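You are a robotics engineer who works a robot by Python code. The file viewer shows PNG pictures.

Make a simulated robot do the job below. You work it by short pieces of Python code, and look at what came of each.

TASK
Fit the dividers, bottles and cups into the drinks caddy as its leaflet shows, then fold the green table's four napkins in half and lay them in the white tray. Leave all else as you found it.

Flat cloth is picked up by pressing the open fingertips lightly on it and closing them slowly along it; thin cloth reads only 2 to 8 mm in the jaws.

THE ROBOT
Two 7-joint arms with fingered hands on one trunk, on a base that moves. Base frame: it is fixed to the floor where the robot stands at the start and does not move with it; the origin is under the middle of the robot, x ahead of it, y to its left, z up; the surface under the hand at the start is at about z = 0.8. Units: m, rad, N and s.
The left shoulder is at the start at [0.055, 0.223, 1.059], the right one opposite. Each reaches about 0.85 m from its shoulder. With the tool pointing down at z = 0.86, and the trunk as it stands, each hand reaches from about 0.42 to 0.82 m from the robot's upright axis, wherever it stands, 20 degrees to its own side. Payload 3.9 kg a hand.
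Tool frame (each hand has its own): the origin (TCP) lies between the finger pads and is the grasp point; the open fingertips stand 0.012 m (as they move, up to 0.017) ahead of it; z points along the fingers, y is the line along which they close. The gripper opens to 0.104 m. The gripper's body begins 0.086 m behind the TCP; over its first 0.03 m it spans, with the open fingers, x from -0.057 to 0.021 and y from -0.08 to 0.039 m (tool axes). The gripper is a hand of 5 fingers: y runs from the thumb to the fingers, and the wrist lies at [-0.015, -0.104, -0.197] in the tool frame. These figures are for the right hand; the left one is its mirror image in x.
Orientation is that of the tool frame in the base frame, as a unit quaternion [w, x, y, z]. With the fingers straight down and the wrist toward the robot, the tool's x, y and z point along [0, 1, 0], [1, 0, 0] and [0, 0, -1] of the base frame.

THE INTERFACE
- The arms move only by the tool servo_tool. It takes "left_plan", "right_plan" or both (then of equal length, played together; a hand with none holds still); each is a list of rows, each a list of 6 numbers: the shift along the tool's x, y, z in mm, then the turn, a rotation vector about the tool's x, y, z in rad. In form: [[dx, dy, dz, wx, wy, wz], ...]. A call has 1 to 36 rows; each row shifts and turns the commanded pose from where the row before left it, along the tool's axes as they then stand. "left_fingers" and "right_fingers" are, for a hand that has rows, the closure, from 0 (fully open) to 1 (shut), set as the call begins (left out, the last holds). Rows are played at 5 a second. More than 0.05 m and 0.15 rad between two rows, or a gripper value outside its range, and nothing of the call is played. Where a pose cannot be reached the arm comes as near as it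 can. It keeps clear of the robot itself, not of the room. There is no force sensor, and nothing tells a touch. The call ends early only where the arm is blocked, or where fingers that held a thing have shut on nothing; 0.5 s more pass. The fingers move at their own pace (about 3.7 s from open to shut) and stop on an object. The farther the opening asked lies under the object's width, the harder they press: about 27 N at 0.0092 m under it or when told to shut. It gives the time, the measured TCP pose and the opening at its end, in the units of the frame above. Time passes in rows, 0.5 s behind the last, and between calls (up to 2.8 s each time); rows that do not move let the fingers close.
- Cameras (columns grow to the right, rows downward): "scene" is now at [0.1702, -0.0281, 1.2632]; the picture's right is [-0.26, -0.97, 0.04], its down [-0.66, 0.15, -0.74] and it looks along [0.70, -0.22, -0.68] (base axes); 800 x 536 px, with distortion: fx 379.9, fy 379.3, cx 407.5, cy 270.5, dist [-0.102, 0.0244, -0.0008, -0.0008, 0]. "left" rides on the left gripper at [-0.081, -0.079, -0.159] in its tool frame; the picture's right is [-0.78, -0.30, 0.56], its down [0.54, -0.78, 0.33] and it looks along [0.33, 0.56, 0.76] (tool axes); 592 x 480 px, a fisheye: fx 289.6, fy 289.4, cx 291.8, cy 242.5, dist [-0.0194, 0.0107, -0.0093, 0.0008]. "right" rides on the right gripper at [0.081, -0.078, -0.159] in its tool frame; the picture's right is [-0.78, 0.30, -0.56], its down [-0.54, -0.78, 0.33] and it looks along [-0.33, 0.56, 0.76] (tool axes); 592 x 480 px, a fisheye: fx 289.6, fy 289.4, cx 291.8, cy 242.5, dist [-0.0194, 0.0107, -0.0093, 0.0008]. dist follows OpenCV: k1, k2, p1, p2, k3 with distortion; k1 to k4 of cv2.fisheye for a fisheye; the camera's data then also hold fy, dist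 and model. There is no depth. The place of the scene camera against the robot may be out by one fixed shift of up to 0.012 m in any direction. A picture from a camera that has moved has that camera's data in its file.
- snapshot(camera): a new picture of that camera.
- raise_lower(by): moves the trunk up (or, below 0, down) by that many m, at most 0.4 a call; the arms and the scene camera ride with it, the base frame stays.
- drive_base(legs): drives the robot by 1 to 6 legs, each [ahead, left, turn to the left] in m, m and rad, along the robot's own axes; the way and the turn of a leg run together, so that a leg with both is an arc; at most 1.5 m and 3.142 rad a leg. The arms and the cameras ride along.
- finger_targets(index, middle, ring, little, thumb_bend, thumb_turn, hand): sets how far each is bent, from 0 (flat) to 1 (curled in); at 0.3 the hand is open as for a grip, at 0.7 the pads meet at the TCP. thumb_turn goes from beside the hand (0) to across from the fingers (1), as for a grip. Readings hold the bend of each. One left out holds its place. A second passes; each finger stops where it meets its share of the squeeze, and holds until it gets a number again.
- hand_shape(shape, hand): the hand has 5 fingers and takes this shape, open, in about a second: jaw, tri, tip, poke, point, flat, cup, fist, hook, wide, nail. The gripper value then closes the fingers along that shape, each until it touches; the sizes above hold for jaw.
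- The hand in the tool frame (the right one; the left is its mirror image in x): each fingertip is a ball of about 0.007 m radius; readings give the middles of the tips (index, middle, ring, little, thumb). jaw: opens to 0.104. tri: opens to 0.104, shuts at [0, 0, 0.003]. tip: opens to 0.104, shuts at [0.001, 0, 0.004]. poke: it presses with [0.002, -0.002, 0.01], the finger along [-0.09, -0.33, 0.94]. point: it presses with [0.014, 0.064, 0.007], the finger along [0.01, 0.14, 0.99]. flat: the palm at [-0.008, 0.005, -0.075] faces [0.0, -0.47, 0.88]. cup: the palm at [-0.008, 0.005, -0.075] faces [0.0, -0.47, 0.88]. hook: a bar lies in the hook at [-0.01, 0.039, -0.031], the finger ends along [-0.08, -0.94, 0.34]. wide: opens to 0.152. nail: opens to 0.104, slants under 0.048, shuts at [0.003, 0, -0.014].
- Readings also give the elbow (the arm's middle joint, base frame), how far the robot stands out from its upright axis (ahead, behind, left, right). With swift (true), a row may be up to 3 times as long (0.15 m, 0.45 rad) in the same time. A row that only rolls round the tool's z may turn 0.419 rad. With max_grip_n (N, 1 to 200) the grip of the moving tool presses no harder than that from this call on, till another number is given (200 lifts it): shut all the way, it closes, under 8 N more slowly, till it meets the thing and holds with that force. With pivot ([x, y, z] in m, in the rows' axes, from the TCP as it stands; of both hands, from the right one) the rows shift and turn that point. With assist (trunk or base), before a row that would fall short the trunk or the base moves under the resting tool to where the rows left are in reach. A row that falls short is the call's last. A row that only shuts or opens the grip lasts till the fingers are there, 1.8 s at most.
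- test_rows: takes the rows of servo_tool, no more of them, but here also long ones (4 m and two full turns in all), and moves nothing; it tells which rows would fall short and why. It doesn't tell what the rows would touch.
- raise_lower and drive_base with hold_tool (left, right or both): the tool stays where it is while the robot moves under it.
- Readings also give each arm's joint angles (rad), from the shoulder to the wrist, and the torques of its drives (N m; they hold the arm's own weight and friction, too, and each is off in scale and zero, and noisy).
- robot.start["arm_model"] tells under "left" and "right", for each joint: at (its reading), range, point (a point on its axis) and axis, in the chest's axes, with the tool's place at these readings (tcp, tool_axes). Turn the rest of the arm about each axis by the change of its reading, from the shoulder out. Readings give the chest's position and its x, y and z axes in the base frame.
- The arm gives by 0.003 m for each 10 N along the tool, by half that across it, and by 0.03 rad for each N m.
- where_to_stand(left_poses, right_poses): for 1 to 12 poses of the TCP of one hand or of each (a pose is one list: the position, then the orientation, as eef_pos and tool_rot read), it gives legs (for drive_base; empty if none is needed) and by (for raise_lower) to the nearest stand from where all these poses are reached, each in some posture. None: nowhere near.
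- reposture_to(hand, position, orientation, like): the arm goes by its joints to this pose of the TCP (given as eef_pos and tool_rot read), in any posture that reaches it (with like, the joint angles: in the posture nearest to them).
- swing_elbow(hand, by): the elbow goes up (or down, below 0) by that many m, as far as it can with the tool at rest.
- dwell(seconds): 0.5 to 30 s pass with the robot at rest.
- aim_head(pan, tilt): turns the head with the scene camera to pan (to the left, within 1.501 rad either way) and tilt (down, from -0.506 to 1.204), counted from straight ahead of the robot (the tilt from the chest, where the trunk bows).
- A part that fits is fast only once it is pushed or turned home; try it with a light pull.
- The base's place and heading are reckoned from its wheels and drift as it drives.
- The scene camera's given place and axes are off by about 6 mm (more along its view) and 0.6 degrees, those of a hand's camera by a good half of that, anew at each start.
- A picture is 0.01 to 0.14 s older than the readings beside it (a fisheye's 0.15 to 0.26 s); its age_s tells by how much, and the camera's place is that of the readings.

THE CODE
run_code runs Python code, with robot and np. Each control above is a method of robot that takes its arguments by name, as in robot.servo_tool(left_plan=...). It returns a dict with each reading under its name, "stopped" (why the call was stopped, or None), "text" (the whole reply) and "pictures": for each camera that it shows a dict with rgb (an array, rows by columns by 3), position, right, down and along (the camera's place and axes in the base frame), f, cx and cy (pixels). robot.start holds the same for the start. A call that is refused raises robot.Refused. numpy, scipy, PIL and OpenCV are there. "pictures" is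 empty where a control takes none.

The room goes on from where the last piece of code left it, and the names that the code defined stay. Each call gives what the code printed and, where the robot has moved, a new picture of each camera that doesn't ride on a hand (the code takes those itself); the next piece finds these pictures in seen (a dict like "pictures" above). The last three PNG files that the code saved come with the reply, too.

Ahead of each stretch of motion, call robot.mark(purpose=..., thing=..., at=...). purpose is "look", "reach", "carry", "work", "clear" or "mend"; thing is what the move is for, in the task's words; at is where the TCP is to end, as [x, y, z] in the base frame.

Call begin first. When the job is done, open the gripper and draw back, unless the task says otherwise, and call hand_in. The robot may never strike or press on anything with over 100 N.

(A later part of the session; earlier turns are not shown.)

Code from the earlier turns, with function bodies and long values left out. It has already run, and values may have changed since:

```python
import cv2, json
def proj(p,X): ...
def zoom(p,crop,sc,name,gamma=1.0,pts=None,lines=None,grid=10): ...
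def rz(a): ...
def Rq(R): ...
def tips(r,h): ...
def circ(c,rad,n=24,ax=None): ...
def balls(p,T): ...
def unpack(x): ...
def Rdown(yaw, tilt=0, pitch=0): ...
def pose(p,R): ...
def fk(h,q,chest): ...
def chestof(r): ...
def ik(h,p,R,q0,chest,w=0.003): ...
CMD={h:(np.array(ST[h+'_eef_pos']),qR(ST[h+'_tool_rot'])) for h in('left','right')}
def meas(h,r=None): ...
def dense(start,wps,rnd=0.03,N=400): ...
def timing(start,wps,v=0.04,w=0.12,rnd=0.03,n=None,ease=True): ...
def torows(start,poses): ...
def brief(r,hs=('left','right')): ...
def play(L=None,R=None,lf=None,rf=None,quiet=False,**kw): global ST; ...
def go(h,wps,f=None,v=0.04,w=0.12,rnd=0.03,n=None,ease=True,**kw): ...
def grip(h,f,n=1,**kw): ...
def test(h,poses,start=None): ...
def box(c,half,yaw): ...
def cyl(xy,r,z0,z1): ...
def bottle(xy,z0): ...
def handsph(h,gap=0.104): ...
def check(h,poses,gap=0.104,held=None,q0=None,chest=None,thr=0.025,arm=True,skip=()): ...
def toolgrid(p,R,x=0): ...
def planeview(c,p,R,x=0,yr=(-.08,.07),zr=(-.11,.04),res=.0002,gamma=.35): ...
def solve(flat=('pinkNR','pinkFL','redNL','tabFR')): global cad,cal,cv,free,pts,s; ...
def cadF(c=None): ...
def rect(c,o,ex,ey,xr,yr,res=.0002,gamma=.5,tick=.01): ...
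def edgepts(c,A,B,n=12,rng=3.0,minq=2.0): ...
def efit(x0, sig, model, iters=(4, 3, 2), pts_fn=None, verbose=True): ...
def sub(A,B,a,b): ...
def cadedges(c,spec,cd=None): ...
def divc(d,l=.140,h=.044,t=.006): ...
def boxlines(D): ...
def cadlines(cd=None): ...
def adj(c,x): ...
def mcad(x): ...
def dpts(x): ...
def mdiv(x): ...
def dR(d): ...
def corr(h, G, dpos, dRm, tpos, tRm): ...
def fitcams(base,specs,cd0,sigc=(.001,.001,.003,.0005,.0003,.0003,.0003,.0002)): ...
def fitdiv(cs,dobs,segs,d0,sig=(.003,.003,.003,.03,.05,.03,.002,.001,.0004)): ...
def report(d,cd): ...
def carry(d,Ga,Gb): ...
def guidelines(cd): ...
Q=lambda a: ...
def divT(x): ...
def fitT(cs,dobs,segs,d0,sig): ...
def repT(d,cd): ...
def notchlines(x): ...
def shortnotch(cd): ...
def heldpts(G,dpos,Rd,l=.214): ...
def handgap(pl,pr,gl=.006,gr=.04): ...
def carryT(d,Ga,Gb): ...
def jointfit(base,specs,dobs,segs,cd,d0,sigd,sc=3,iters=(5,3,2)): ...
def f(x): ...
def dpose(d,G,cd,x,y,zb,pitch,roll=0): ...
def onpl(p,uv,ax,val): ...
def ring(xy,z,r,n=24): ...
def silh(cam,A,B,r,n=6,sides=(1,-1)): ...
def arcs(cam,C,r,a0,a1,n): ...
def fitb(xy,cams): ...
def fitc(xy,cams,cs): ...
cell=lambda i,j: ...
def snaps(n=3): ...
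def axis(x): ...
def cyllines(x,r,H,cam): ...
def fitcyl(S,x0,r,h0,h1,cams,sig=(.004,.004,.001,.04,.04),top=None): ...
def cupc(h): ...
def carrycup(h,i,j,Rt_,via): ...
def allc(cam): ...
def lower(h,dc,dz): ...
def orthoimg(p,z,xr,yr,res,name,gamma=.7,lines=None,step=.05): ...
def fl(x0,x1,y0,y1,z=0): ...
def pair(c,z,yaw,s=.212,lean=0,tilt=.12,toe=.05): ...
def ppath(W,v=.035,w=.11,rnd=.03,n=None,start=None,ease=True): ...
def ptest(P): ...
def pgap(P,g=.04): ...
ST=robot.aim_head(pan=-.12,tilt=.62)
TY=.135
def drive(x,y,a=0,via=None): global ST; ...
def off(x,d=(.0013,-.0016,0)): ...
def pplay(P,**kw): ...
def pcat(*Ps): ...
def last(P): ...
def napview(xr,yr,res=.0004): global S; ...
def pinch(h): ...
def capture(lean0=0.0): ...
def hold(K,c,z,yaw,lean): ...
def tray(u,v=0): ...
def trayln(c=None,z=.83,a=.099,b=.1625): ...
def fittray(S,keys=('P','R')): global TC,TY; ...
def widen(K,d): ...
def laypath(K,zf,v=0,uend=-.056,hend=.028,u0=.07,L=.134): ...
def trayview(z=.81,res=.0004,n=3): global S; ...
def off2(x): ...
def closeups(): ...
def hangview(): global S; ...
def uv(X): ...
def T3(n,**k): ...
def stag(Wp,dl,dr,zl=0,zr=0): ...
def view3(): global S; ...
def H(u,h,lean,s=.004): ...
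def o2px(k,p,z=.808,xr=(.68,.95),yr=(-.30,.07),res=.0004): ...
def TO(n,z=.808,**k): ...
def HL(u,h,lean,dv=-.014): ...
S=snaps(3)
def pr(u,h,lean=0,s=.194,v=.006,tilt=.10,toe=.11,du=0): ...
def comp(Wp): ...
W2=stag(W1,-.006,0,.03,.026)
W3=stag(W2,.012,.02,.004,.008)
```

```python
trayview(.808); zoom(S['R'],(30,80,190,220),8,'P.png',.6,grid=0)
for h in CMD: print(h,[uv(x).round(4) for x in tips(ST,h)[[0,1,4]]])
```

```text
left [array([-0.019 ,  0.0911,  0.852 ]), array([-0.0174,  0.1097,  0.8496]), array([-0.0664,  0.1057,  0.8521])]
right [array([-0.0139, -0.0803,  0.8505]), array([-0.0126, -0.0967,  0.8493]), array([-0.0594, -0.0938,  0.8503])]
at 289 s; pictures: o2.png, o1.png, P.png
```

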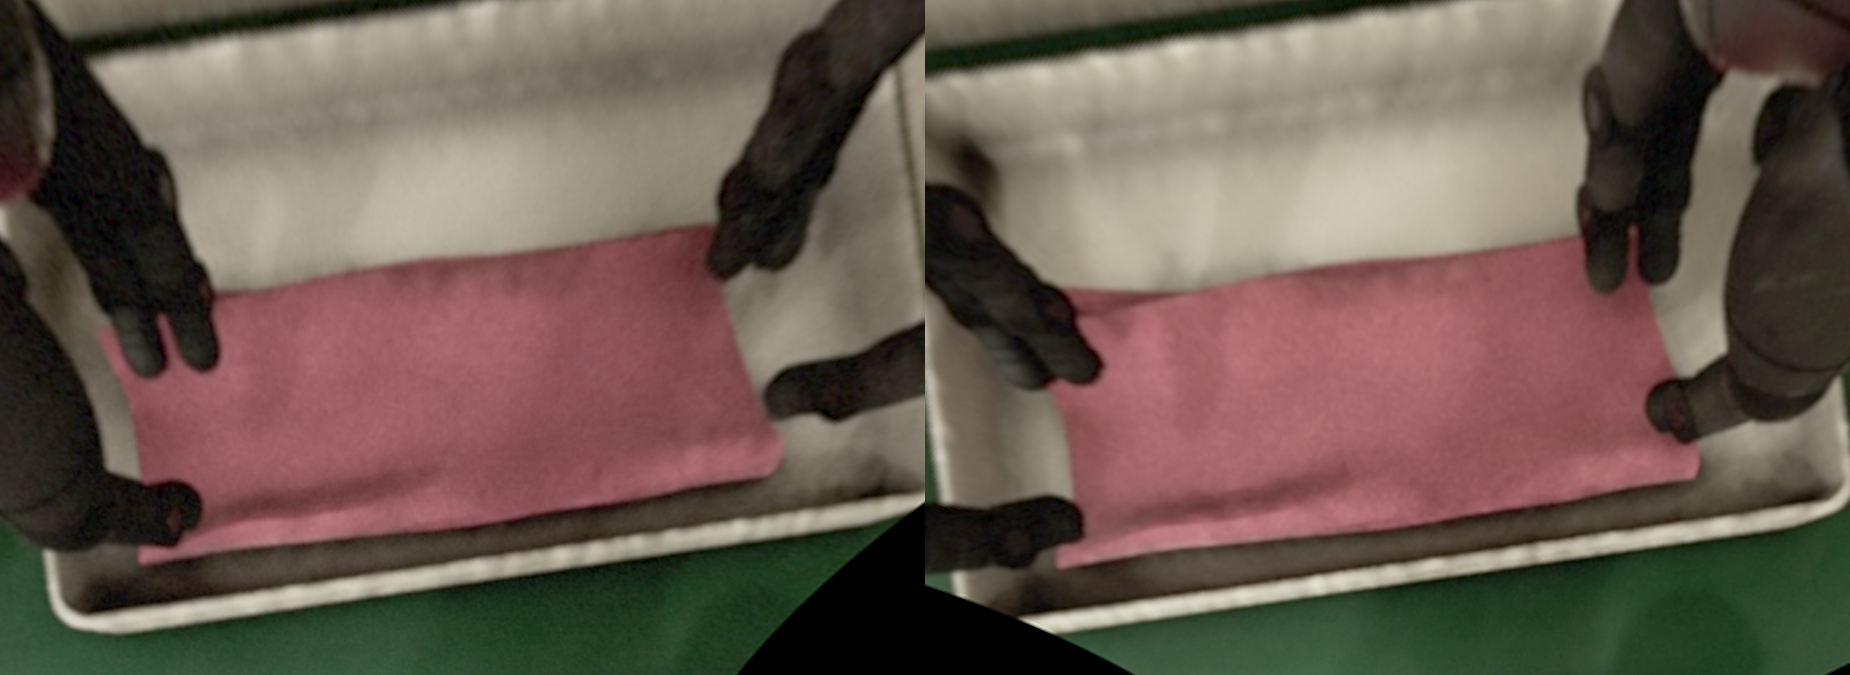

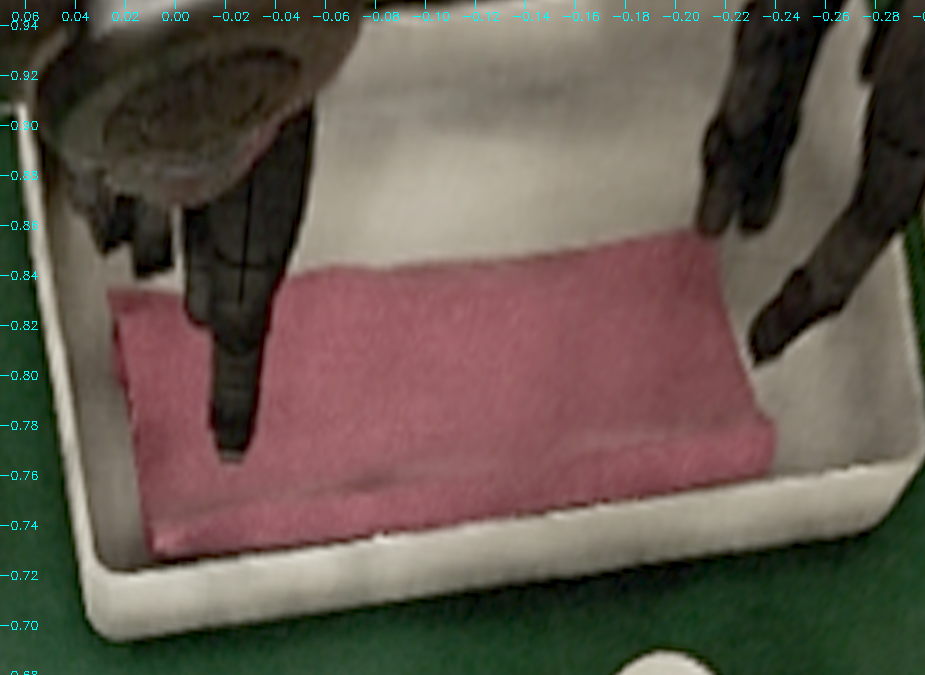

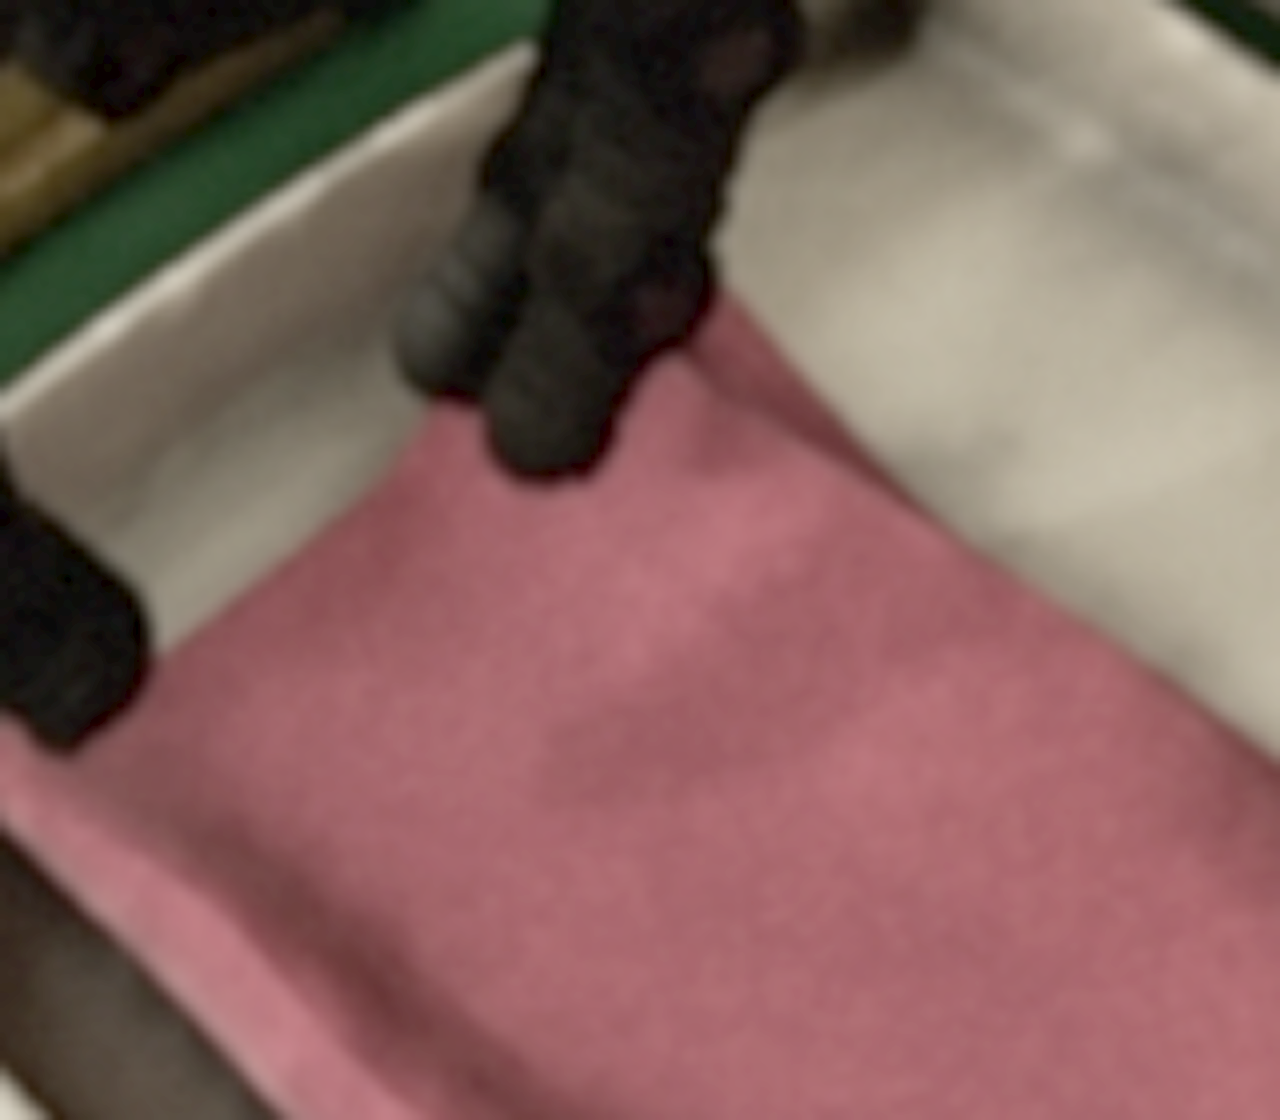

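```python
def pinkmask(im):
    im=im.astype(float); return (im[...,0]-im[...,1])/(im.sum(2)+30)>.10
def sil(k,far=True,z=.808,vs=np.arange(.12,-.125,-.015),mask=pinkmask):
    us=np.arange(.09,-.095,-.0005); out=[]
    for v in vs:
        X=np.array([np.r_[tray(u,v),z] for u in us]); p=proj(S[k],X).astype(np.float32)
        col=cv2.remap(S[k]['rgb'],p[:,0][None],p[:,1][None],cv2.INTER_LINEAR); m=mask(col)[0]
        i=np.where(m)[0]; out.append(np.nan if not len(i) else us[i[0] if far else i[-1]])
    return np.array(out)
vs=np.arange(.12,-.125,-.015)
print(np.c_[vs,sil('L'),sil('R'),sil('P'),sil('L',0),sil('R',0),sil('P',0)].round(4))
zoom(S['L'],(300,90,520,260),6,'L.png',.8,grid=0); zoom(S['R'],(90,90,310,260),6,'R.png',.8,grid=0)
```

```text
[[ 0.12    0.004   0.037   0.036  -0.0845 -0.09   -0.0735]
 [ 0.105   0.0035  0.0335  0.032  -0.0885 -0.0895 -0.074 ]
 [ 0.09    0.0315  0.0305 -0.0295 -0.074  -0.09   -0.0745]
 [ 0.075   0.03    0.029   0.082  -0.075  -0.09   -0.075 ]
 [ 0.06    0.0305  0.0295  0.0895 -0.0755 -0.09   -0.075 ]
 [ 0.045   0.0315  0.0305  0.035  -0.0755 -0.09   -0.0745]
 [ 0.03    0.0315  0.0305  0.0315 -0.0765 -0.09   -0.075 ]
 [ 0.015   0.032   0.031   0.0305 -0.078  -0.0785 -0.0755]
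 [ 0.      0.0315  0.0305  0.03   -0.0785 -0.079  -0.075 ]
 [-0.015   0.03    0.029   0.028  -0.0775 -0.0905 -0.0755]
 [-0.03    0.0295  0.0285  0.0275 -0.085  -0.09   -0.075 ]
 [-0.045   0.029   0.028   0.027  -0.088  -0.0785 -0.075 ]
 [-0.06    0.0295  0.028   0.028  -0.077  -0.0785 -0.0755]
 [-0.075   0.03    0.0285  0.029  -0.0765 -0.0775 -0.075 ]
 [-0.09    0.0305  0.0055  0.029  -0.075  -0.09   -0.075 ]
 [-0.105   0.0305  0.03    0.03   -0.0755 -0.09   -0.0745]
 [-0.12   -0.0485 -0.067  -0.051  -0.0715 -0.0685 -0.0645]]
at 289 s; pictures: L.png, R.png
```

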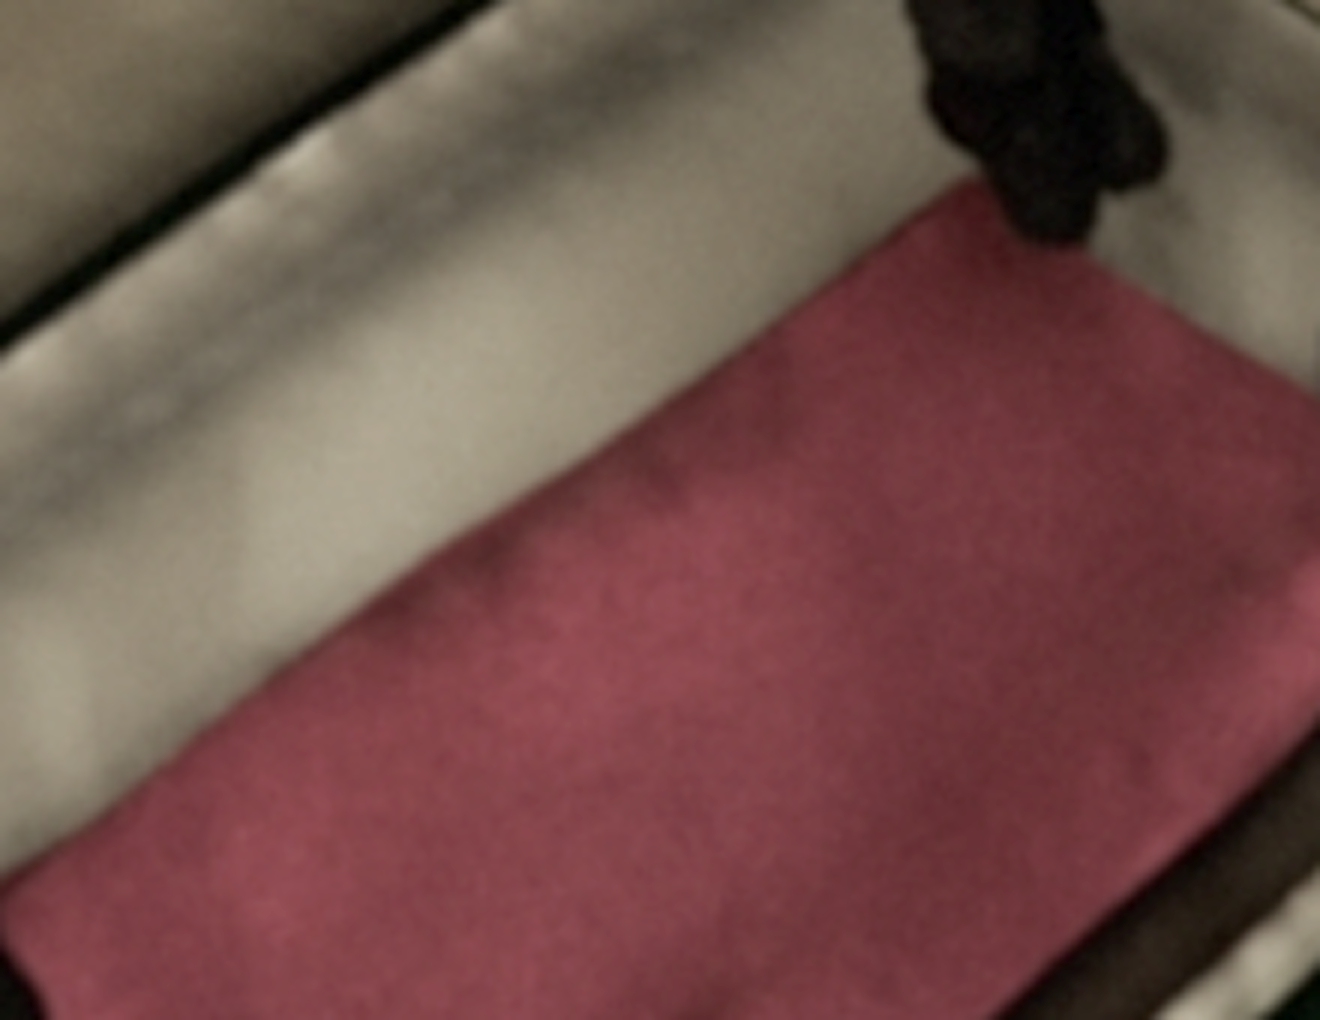

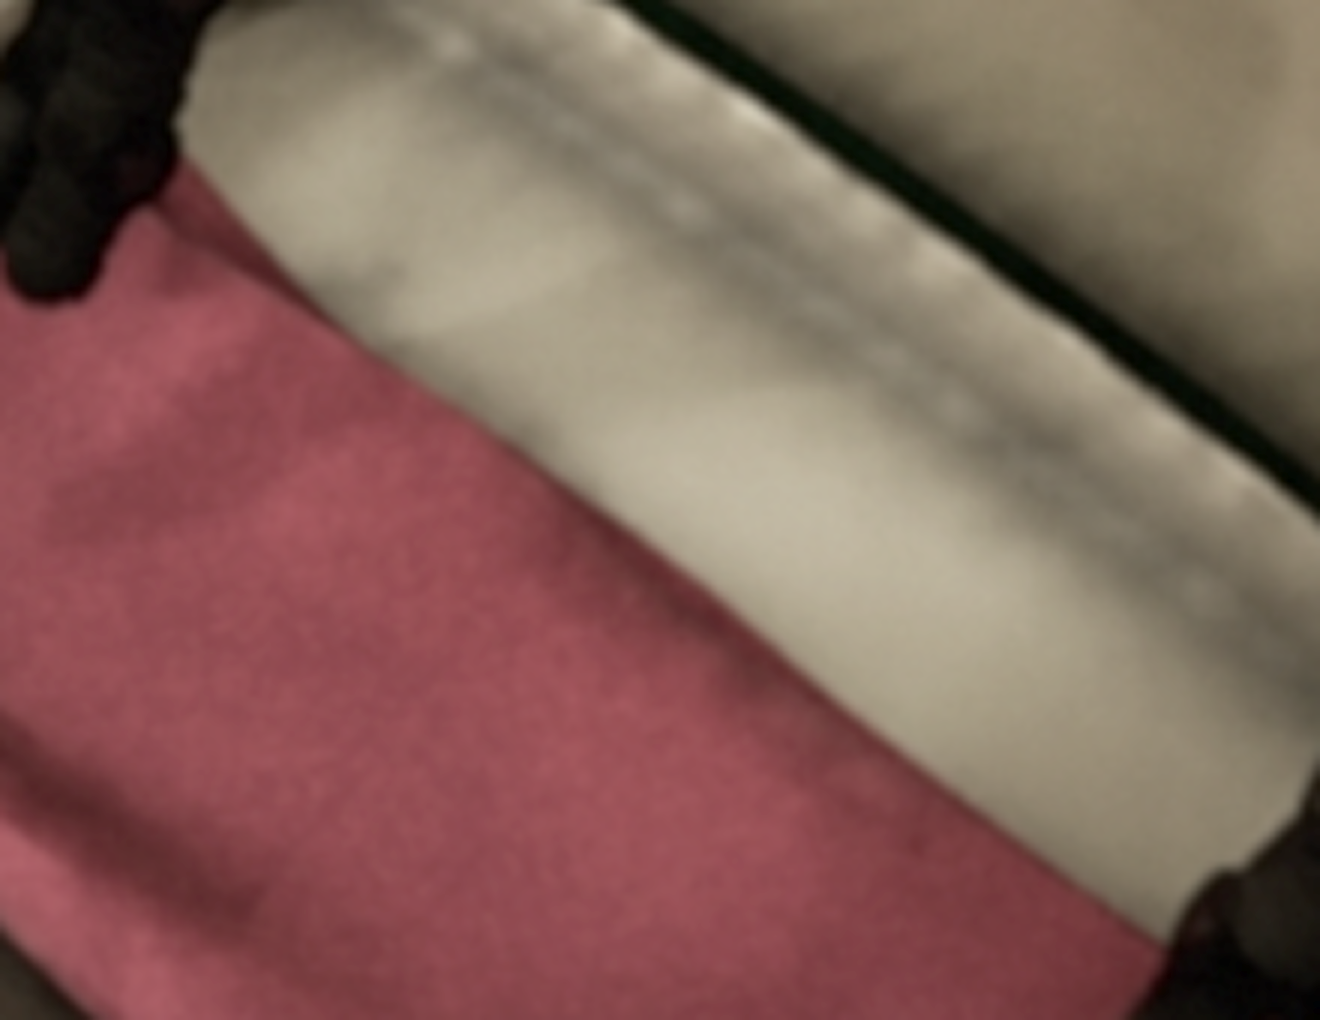

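```python
def PL(u,v,z,lean=.03,tilt=.06,toe=.06):
    # command for the left hand so that its measured pinch centre is at tray (u,v), height z
    R=pair([0,0],0,TY,.2,lean,tilt,toe)['left'][1]
    T=(tips(ST,'left')[[0,1,4]]-meas('left')[0])@meas('left')[1]; c=np.array([(T[0,0]+T[1,0])/4+T[2,0]/2,0,.004])
    return (np.r_[tray(u,v),z]-R@c-[-.0025,.0037,.0010],R)
Wl=[PL(.018,.107,.845),PL(.023,.108,.8158)]
Wr=[(CMD['right'][0]+np.r_[rz(TY)[:2,:2]@[-.0,-.012],.05],CMD['right'][1])]
pa=timing(CMD['left'],Wl,.018,.06,.012); pb=timing(CMD['right'],Wr,n=len(pa))
P={'left':pa,'right':pb}
print(pgap(P,.03)); t=ptest(P); print(t[:30]); assert t.startswith('every')
check('left',pa,gap=.03,thr=.012)
robot.mark(purpose='mend',thing='pink napkin',at=[float(x) for x in Wl[-1][0]])
pplay(P,lf=.725)
print([uv(x).round(4) for x in tips(ST,'left')[[0,1,4]]])
```

```text
0.0232
every row is in reach
left fin
left 7 rows; close: {('table', 'fing'): (0.0048, 6), ('table', 'thumb'): (0.0052, 6), ('tray', 'fing'): (0.0044, 6)} ik err 0.0000 q [ 1.77  0.02 -1.82  1.03  1.09 -1.07  1.31] elbow [0.5319 0.2474 1.0656]
left pos [ 0.8231 -0.0029  0.8194] err mm [-2.5  3.2  0.6] rot err [ 0.006  0.007 -0.   ] gap 0.0261 elbow [0.53, 0.253, 1.069] 
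   q [1.773, 0.035, -1.815, 1.061, 1.087, -1.079, 1.319] tq [20.89, 0.03, 3.89, -0.46, -0.86, 0.21, -0.13]
right pos [ 0.796  -0.2192  0.9031] err mm [-0.5  4.6  3.5] rot err [-0.007 -0.006  0.004] gap 0.0315 elbow [0.43, -0.398, 1.179] 
   q [-0.859, 2.393, 0.794, 1.452, 1.902, -0.609, 0.339] tq [16.54, 3.95, 6.51, -3.31, -0.15, 0.76, 0.02]
[array([0.0433, 0.0969, 0.816 ]), array([0.0447, 0.1145, 0.8152]), array([0.0006, 0.1081, 0.8167])]
at 291 s; pictures: scene
```

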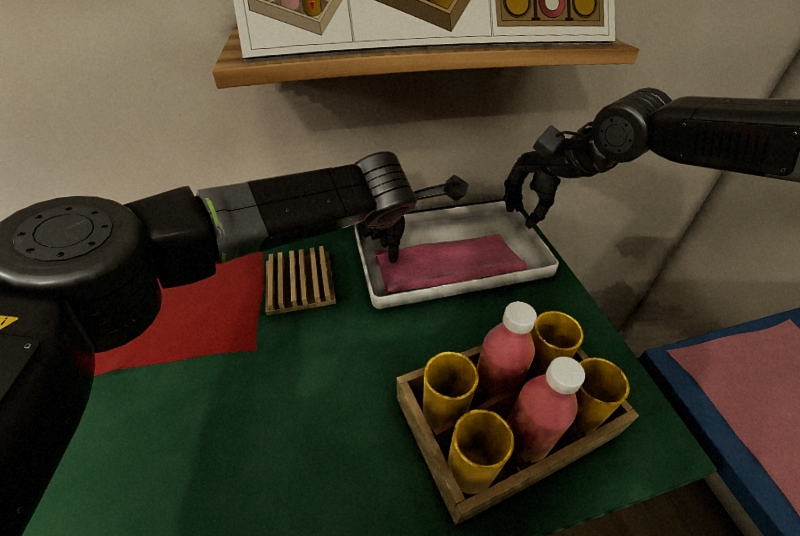

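```python
def lview():
    global S
    S=snaps(3); zoom(S['R'],(0,80,220,280),6,'R.png',.6,grid=0); zoom(S['L'],(220,200,440,440),5,'L.png',.6,grid=0); zoom(S['P'],(330,180,580,330),5,'P.png',.6,grid=0)
lview()
```

```text
at 291 s; pictures: R.png, L.png, P.png
```

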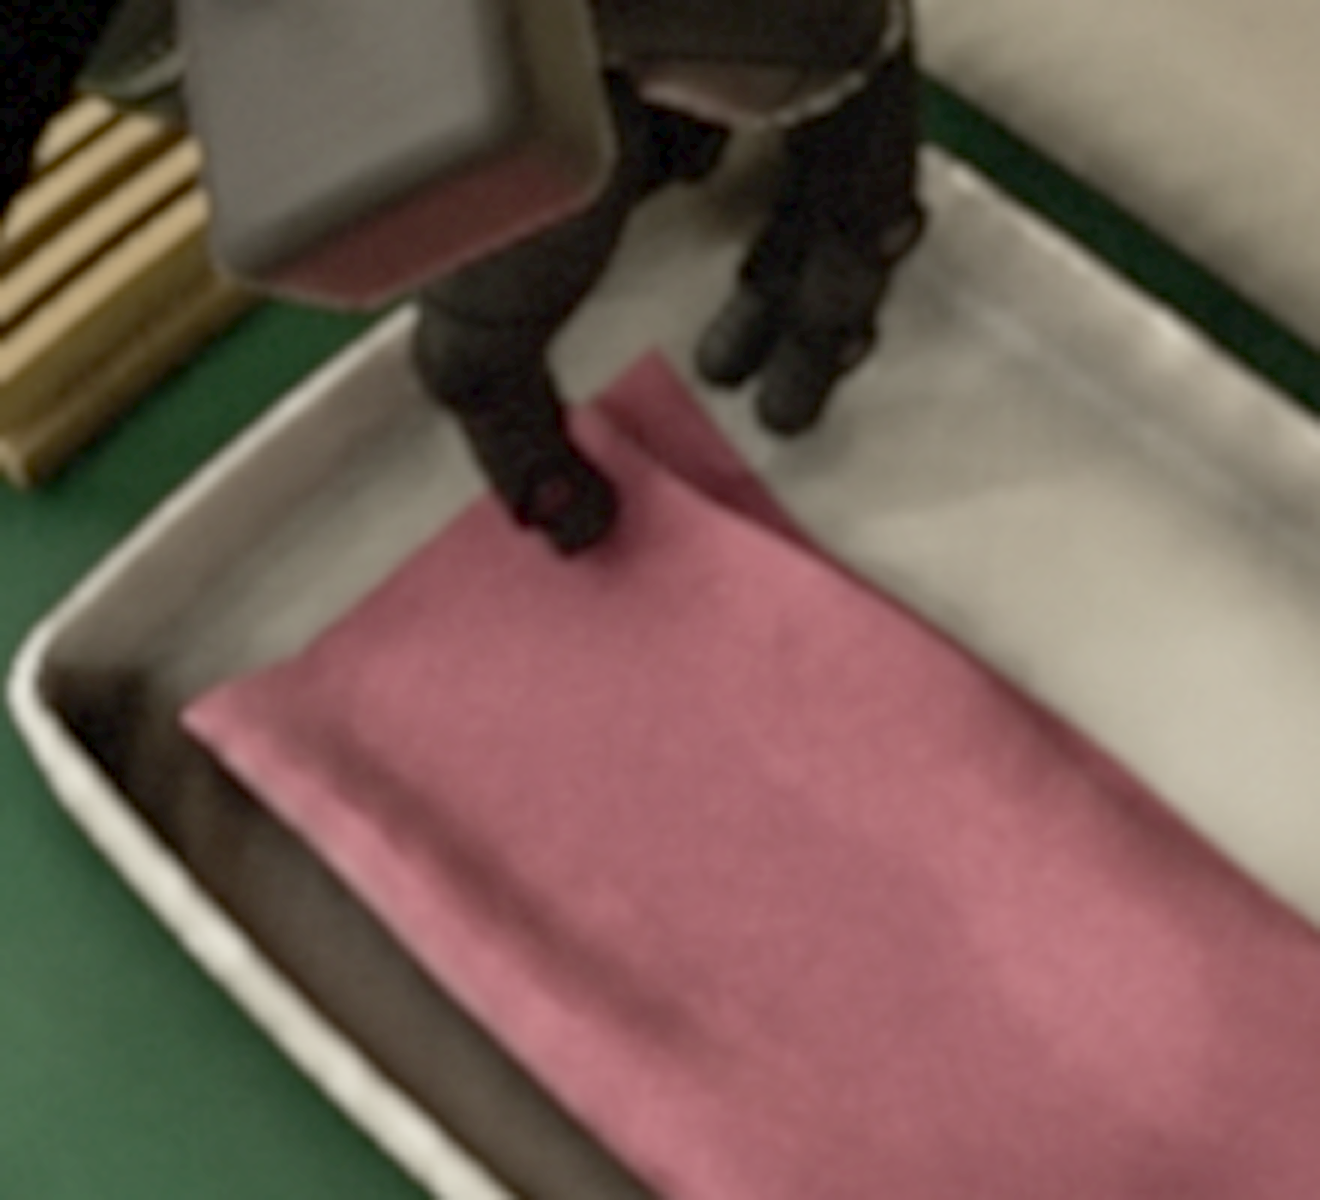

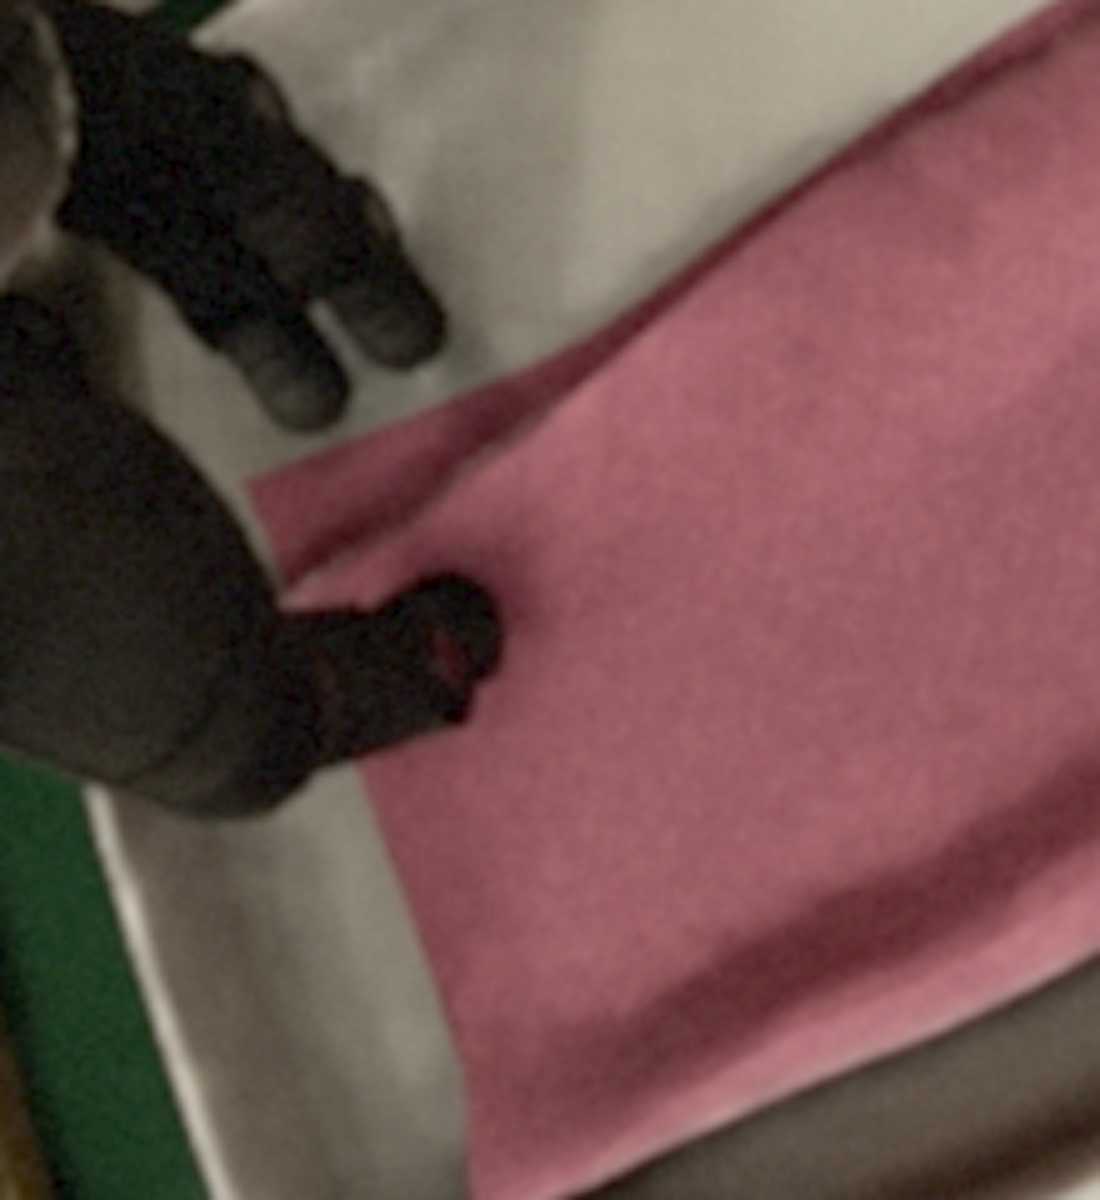

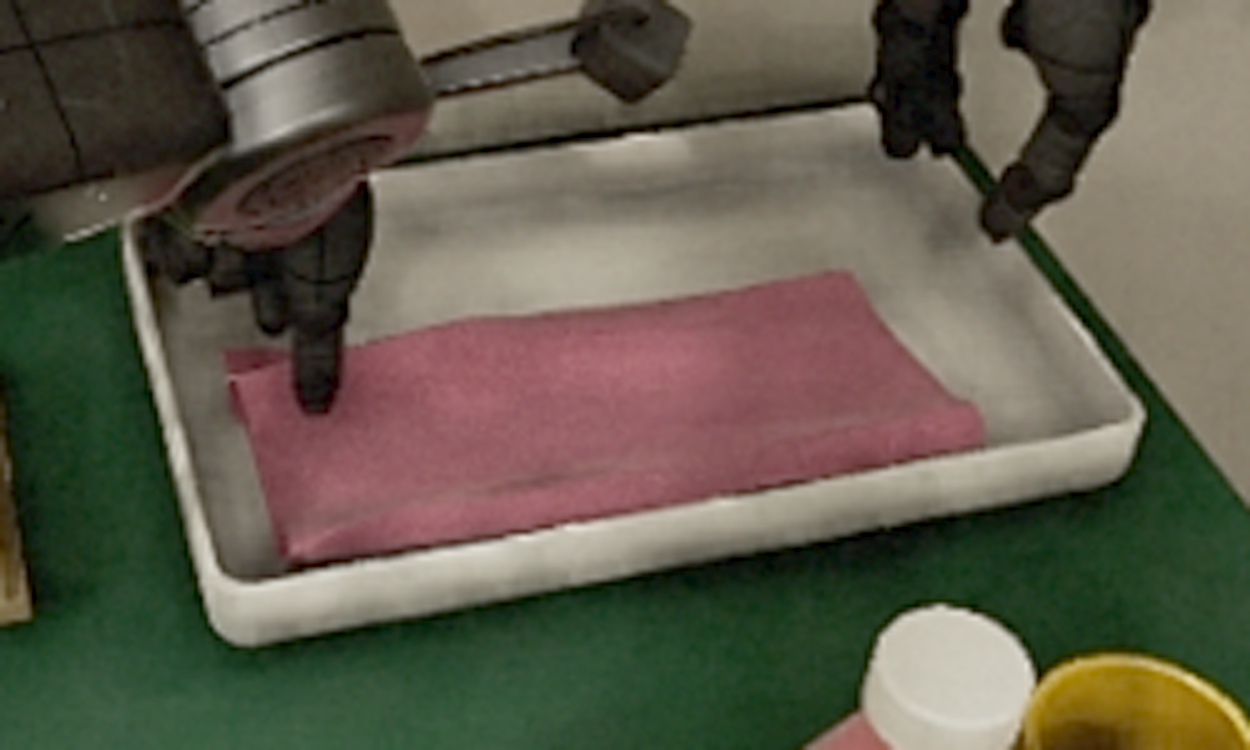

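```python
Wa=PL(.008,.108,.8163); Wb=PL(-.002,.108,.8166)
robot.mark(purpose='mend',thing='pink napkin',at=[float(x) for x in Wb[0]])
play(L=timing(CMD['left'],[Wa],n=3,ease=False),lf=.725)
play(L=timing(CMD['left'],[Wb],n=4,ease=False)+[Wb]*2,lf=1.0,max_grip_n=7)
```

```text
left pos [ 0.8081 -0.0044  0.8201] err mm [-2.6  3.2  0.8] rot err [0.004 0.006 0.001] gap 0.0261 elbow [0.53, 0.262, 1.072] 
   q [1.784, 0.061, -1.815, 1.15, 1.061, -1.108, 1.381] tq [19.95, 0.31, 4.04, -0.84, -0.79, 0.13, -0.18]
left pos [ 0.7982 -0.0059  0.821 ] err mm [-2.6  3.1  1.4] rot err [0.004 0.006 0.001] gap 0.0 elbow [0.53, 0.266, 1.074] 
   q [1.789, 0.073, -1.815, 1.201, 1.049, -1.127, 1.414] tq [19.25, 0.02, 4.03, -1.07, -0.84, 0.13, -0.23]
at 294 s; pictures: scene
```

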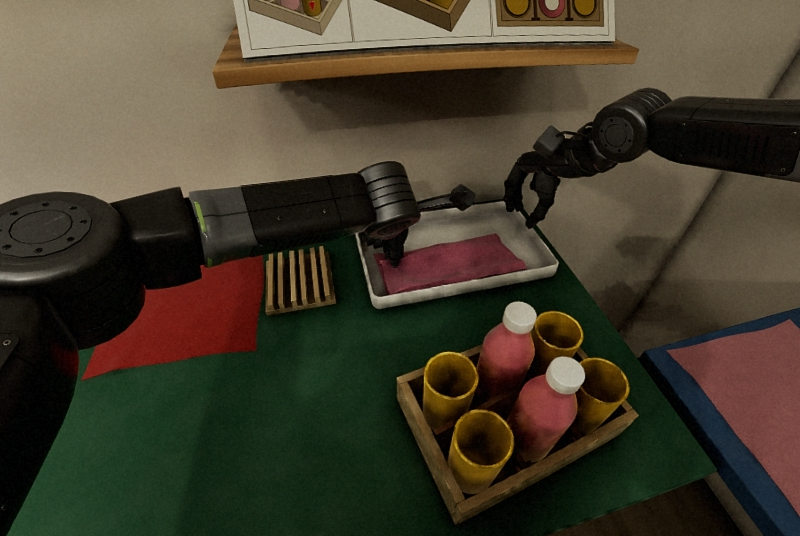

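```python
lview(); print(uv(pinch('left')))
```

```text
[-0.0048  0.1076  0.817 ]
at 294 s; pictures: R.png, L.png, P.png
```

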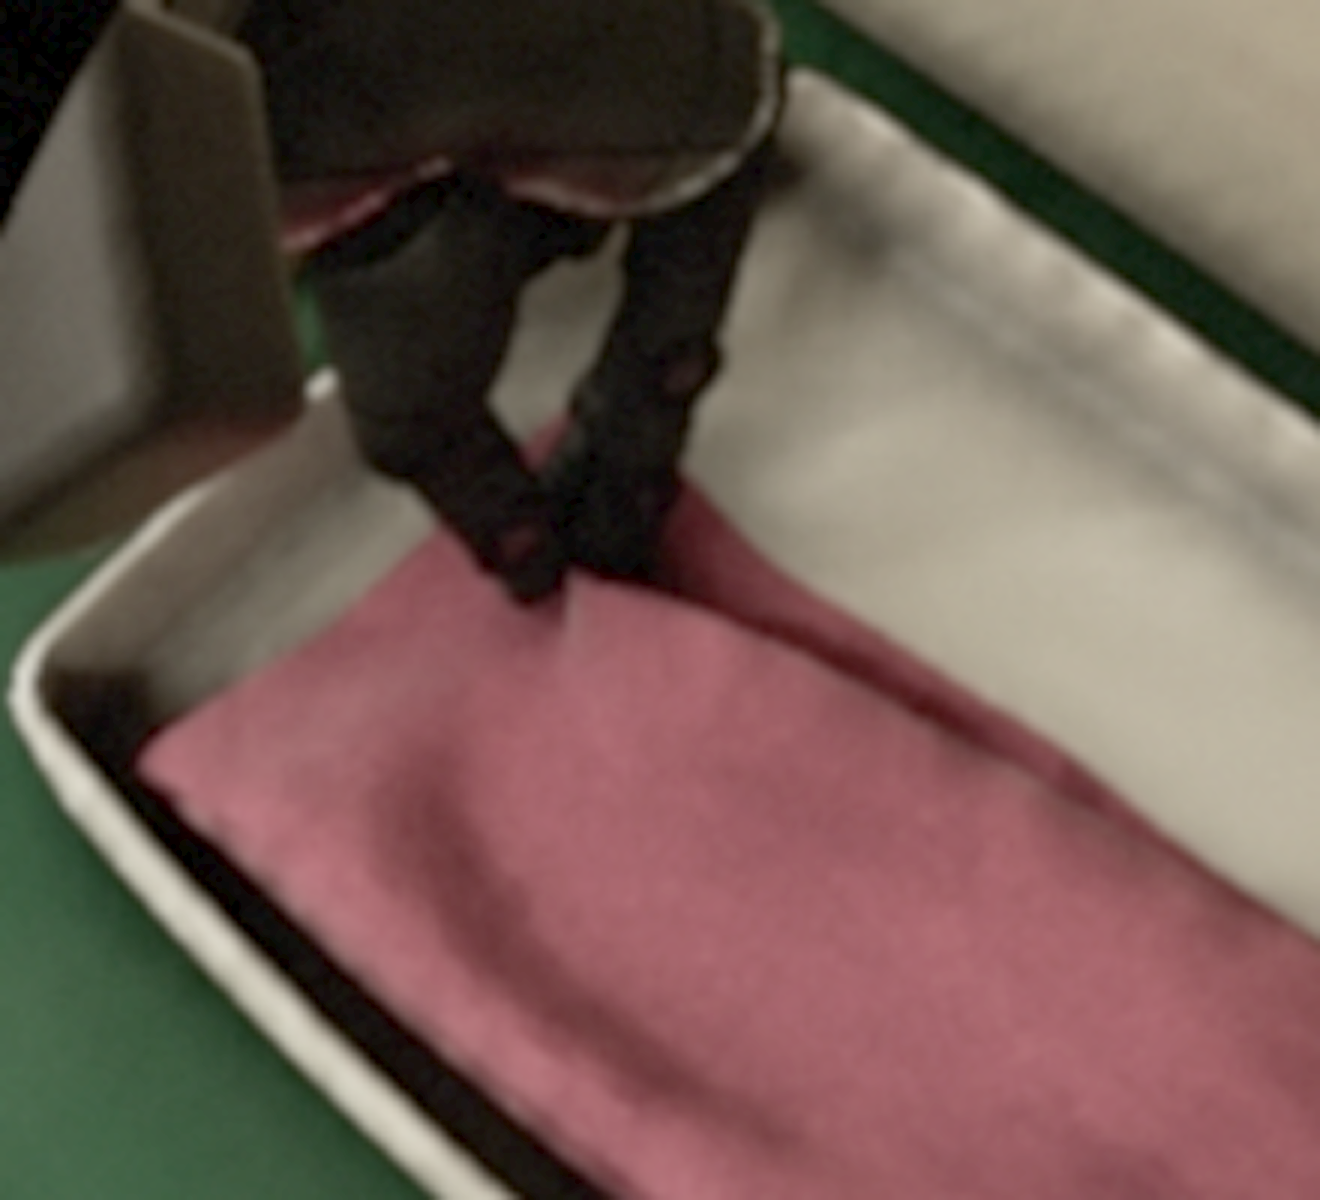

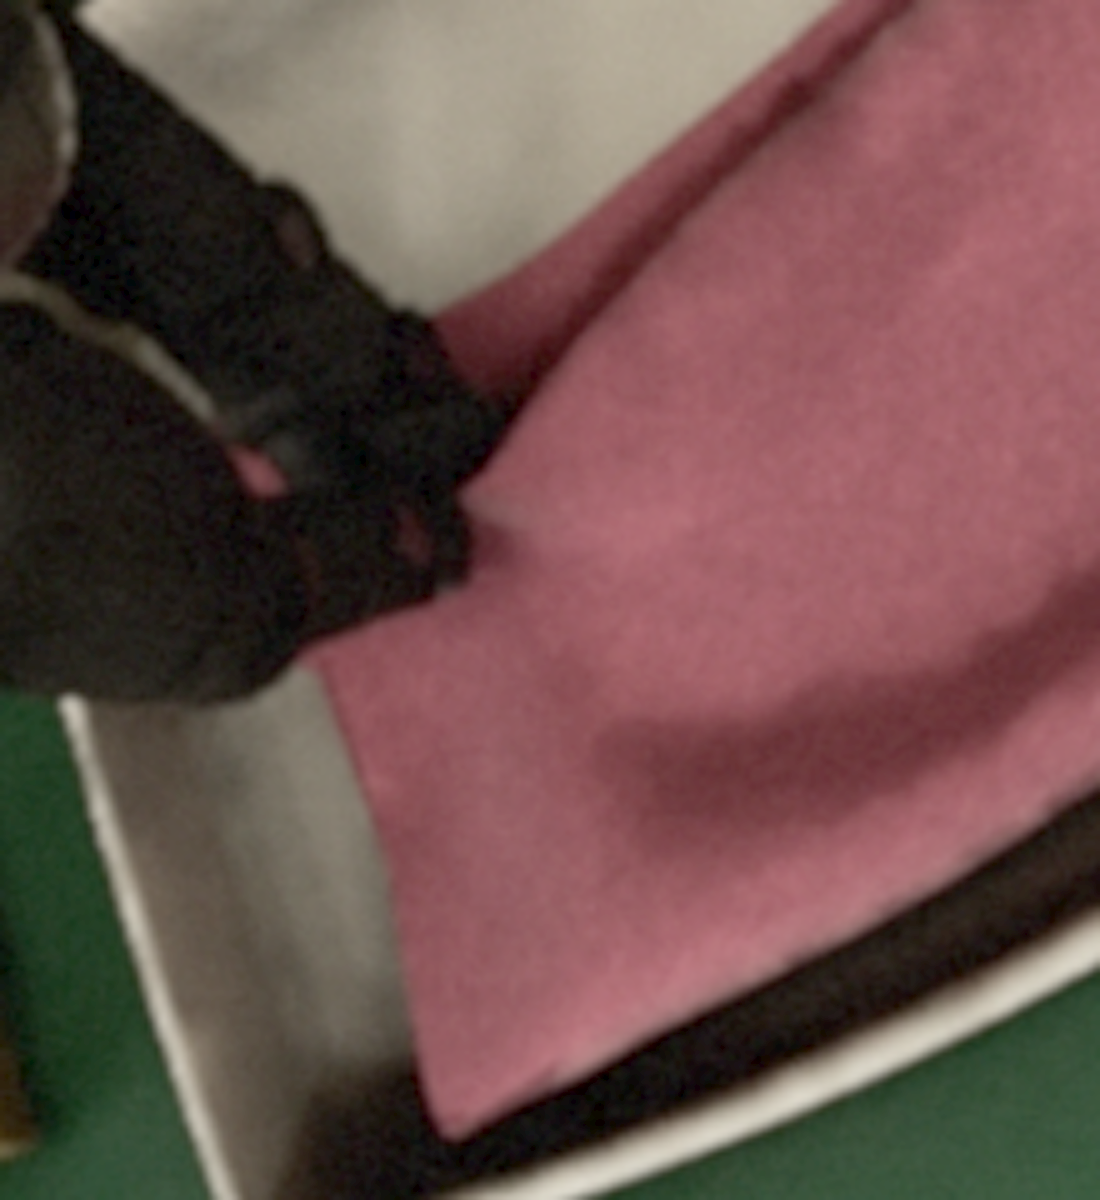

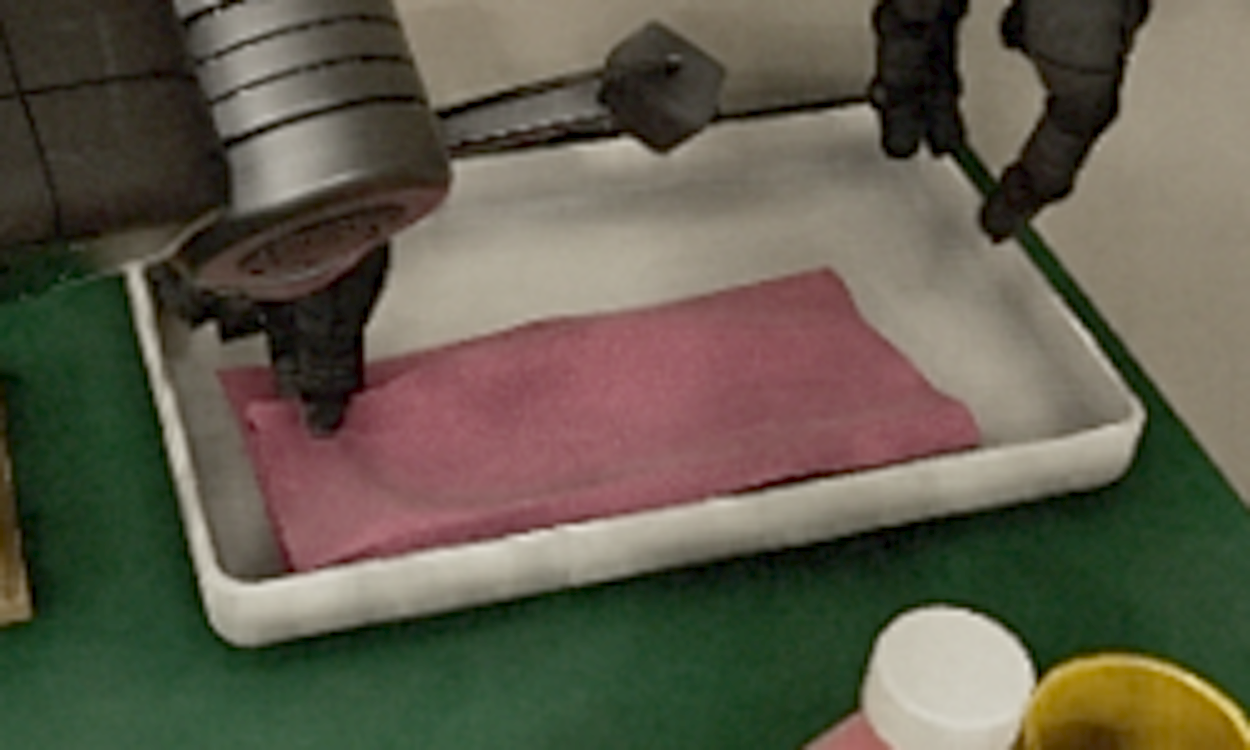

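```python
Wa=PL(.000,.107,.834,.08); Wb=PL(.020,.102,.842,.2)
robot.mark(purpose='mend',thing='pink napkin',at=[float(x) for x in Wb[0]])
play(L=timing(CMD['left'],[Wa,Wb],.008,.04,.006),lf=1.0,max_grip_n=7)
```

```text
left pos [ 0.8198 -0.0086  0.8458] err mm [-3.   3.3  0.9] rot err [ 0.005  0.003 -0.001] gap 0.0 elbow [0.53, 0.262, 1.086] 
   q [1.834, 0.061, -1.864, 1.237, 0.895, -1.112, 1.534] tq [19.86, 1.31, 4.02, -0.77, -1.04, 0.06, -0.09]
at 296 s; pictures: scene
```

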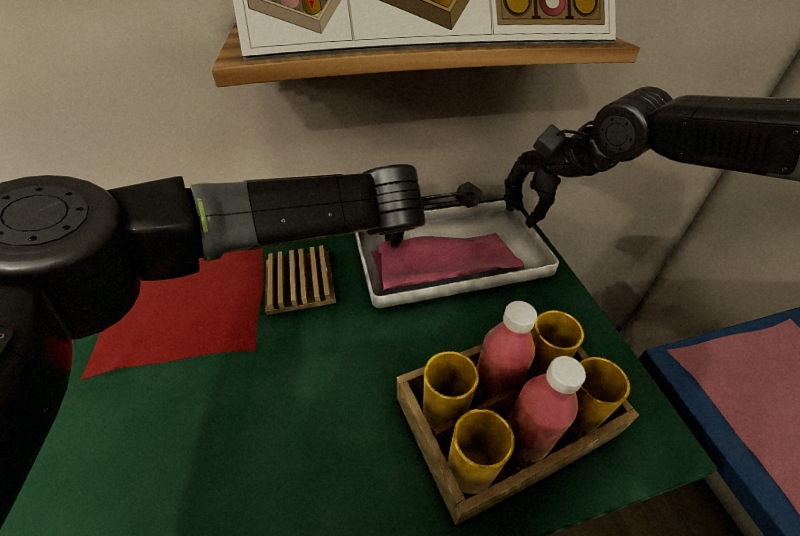

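```python
lview(); print(uv(pinch('left')))
```

```text
[0.0161 0.1022 0.8412]
at 296 s; pictures: R.png, L.png, P.png
```

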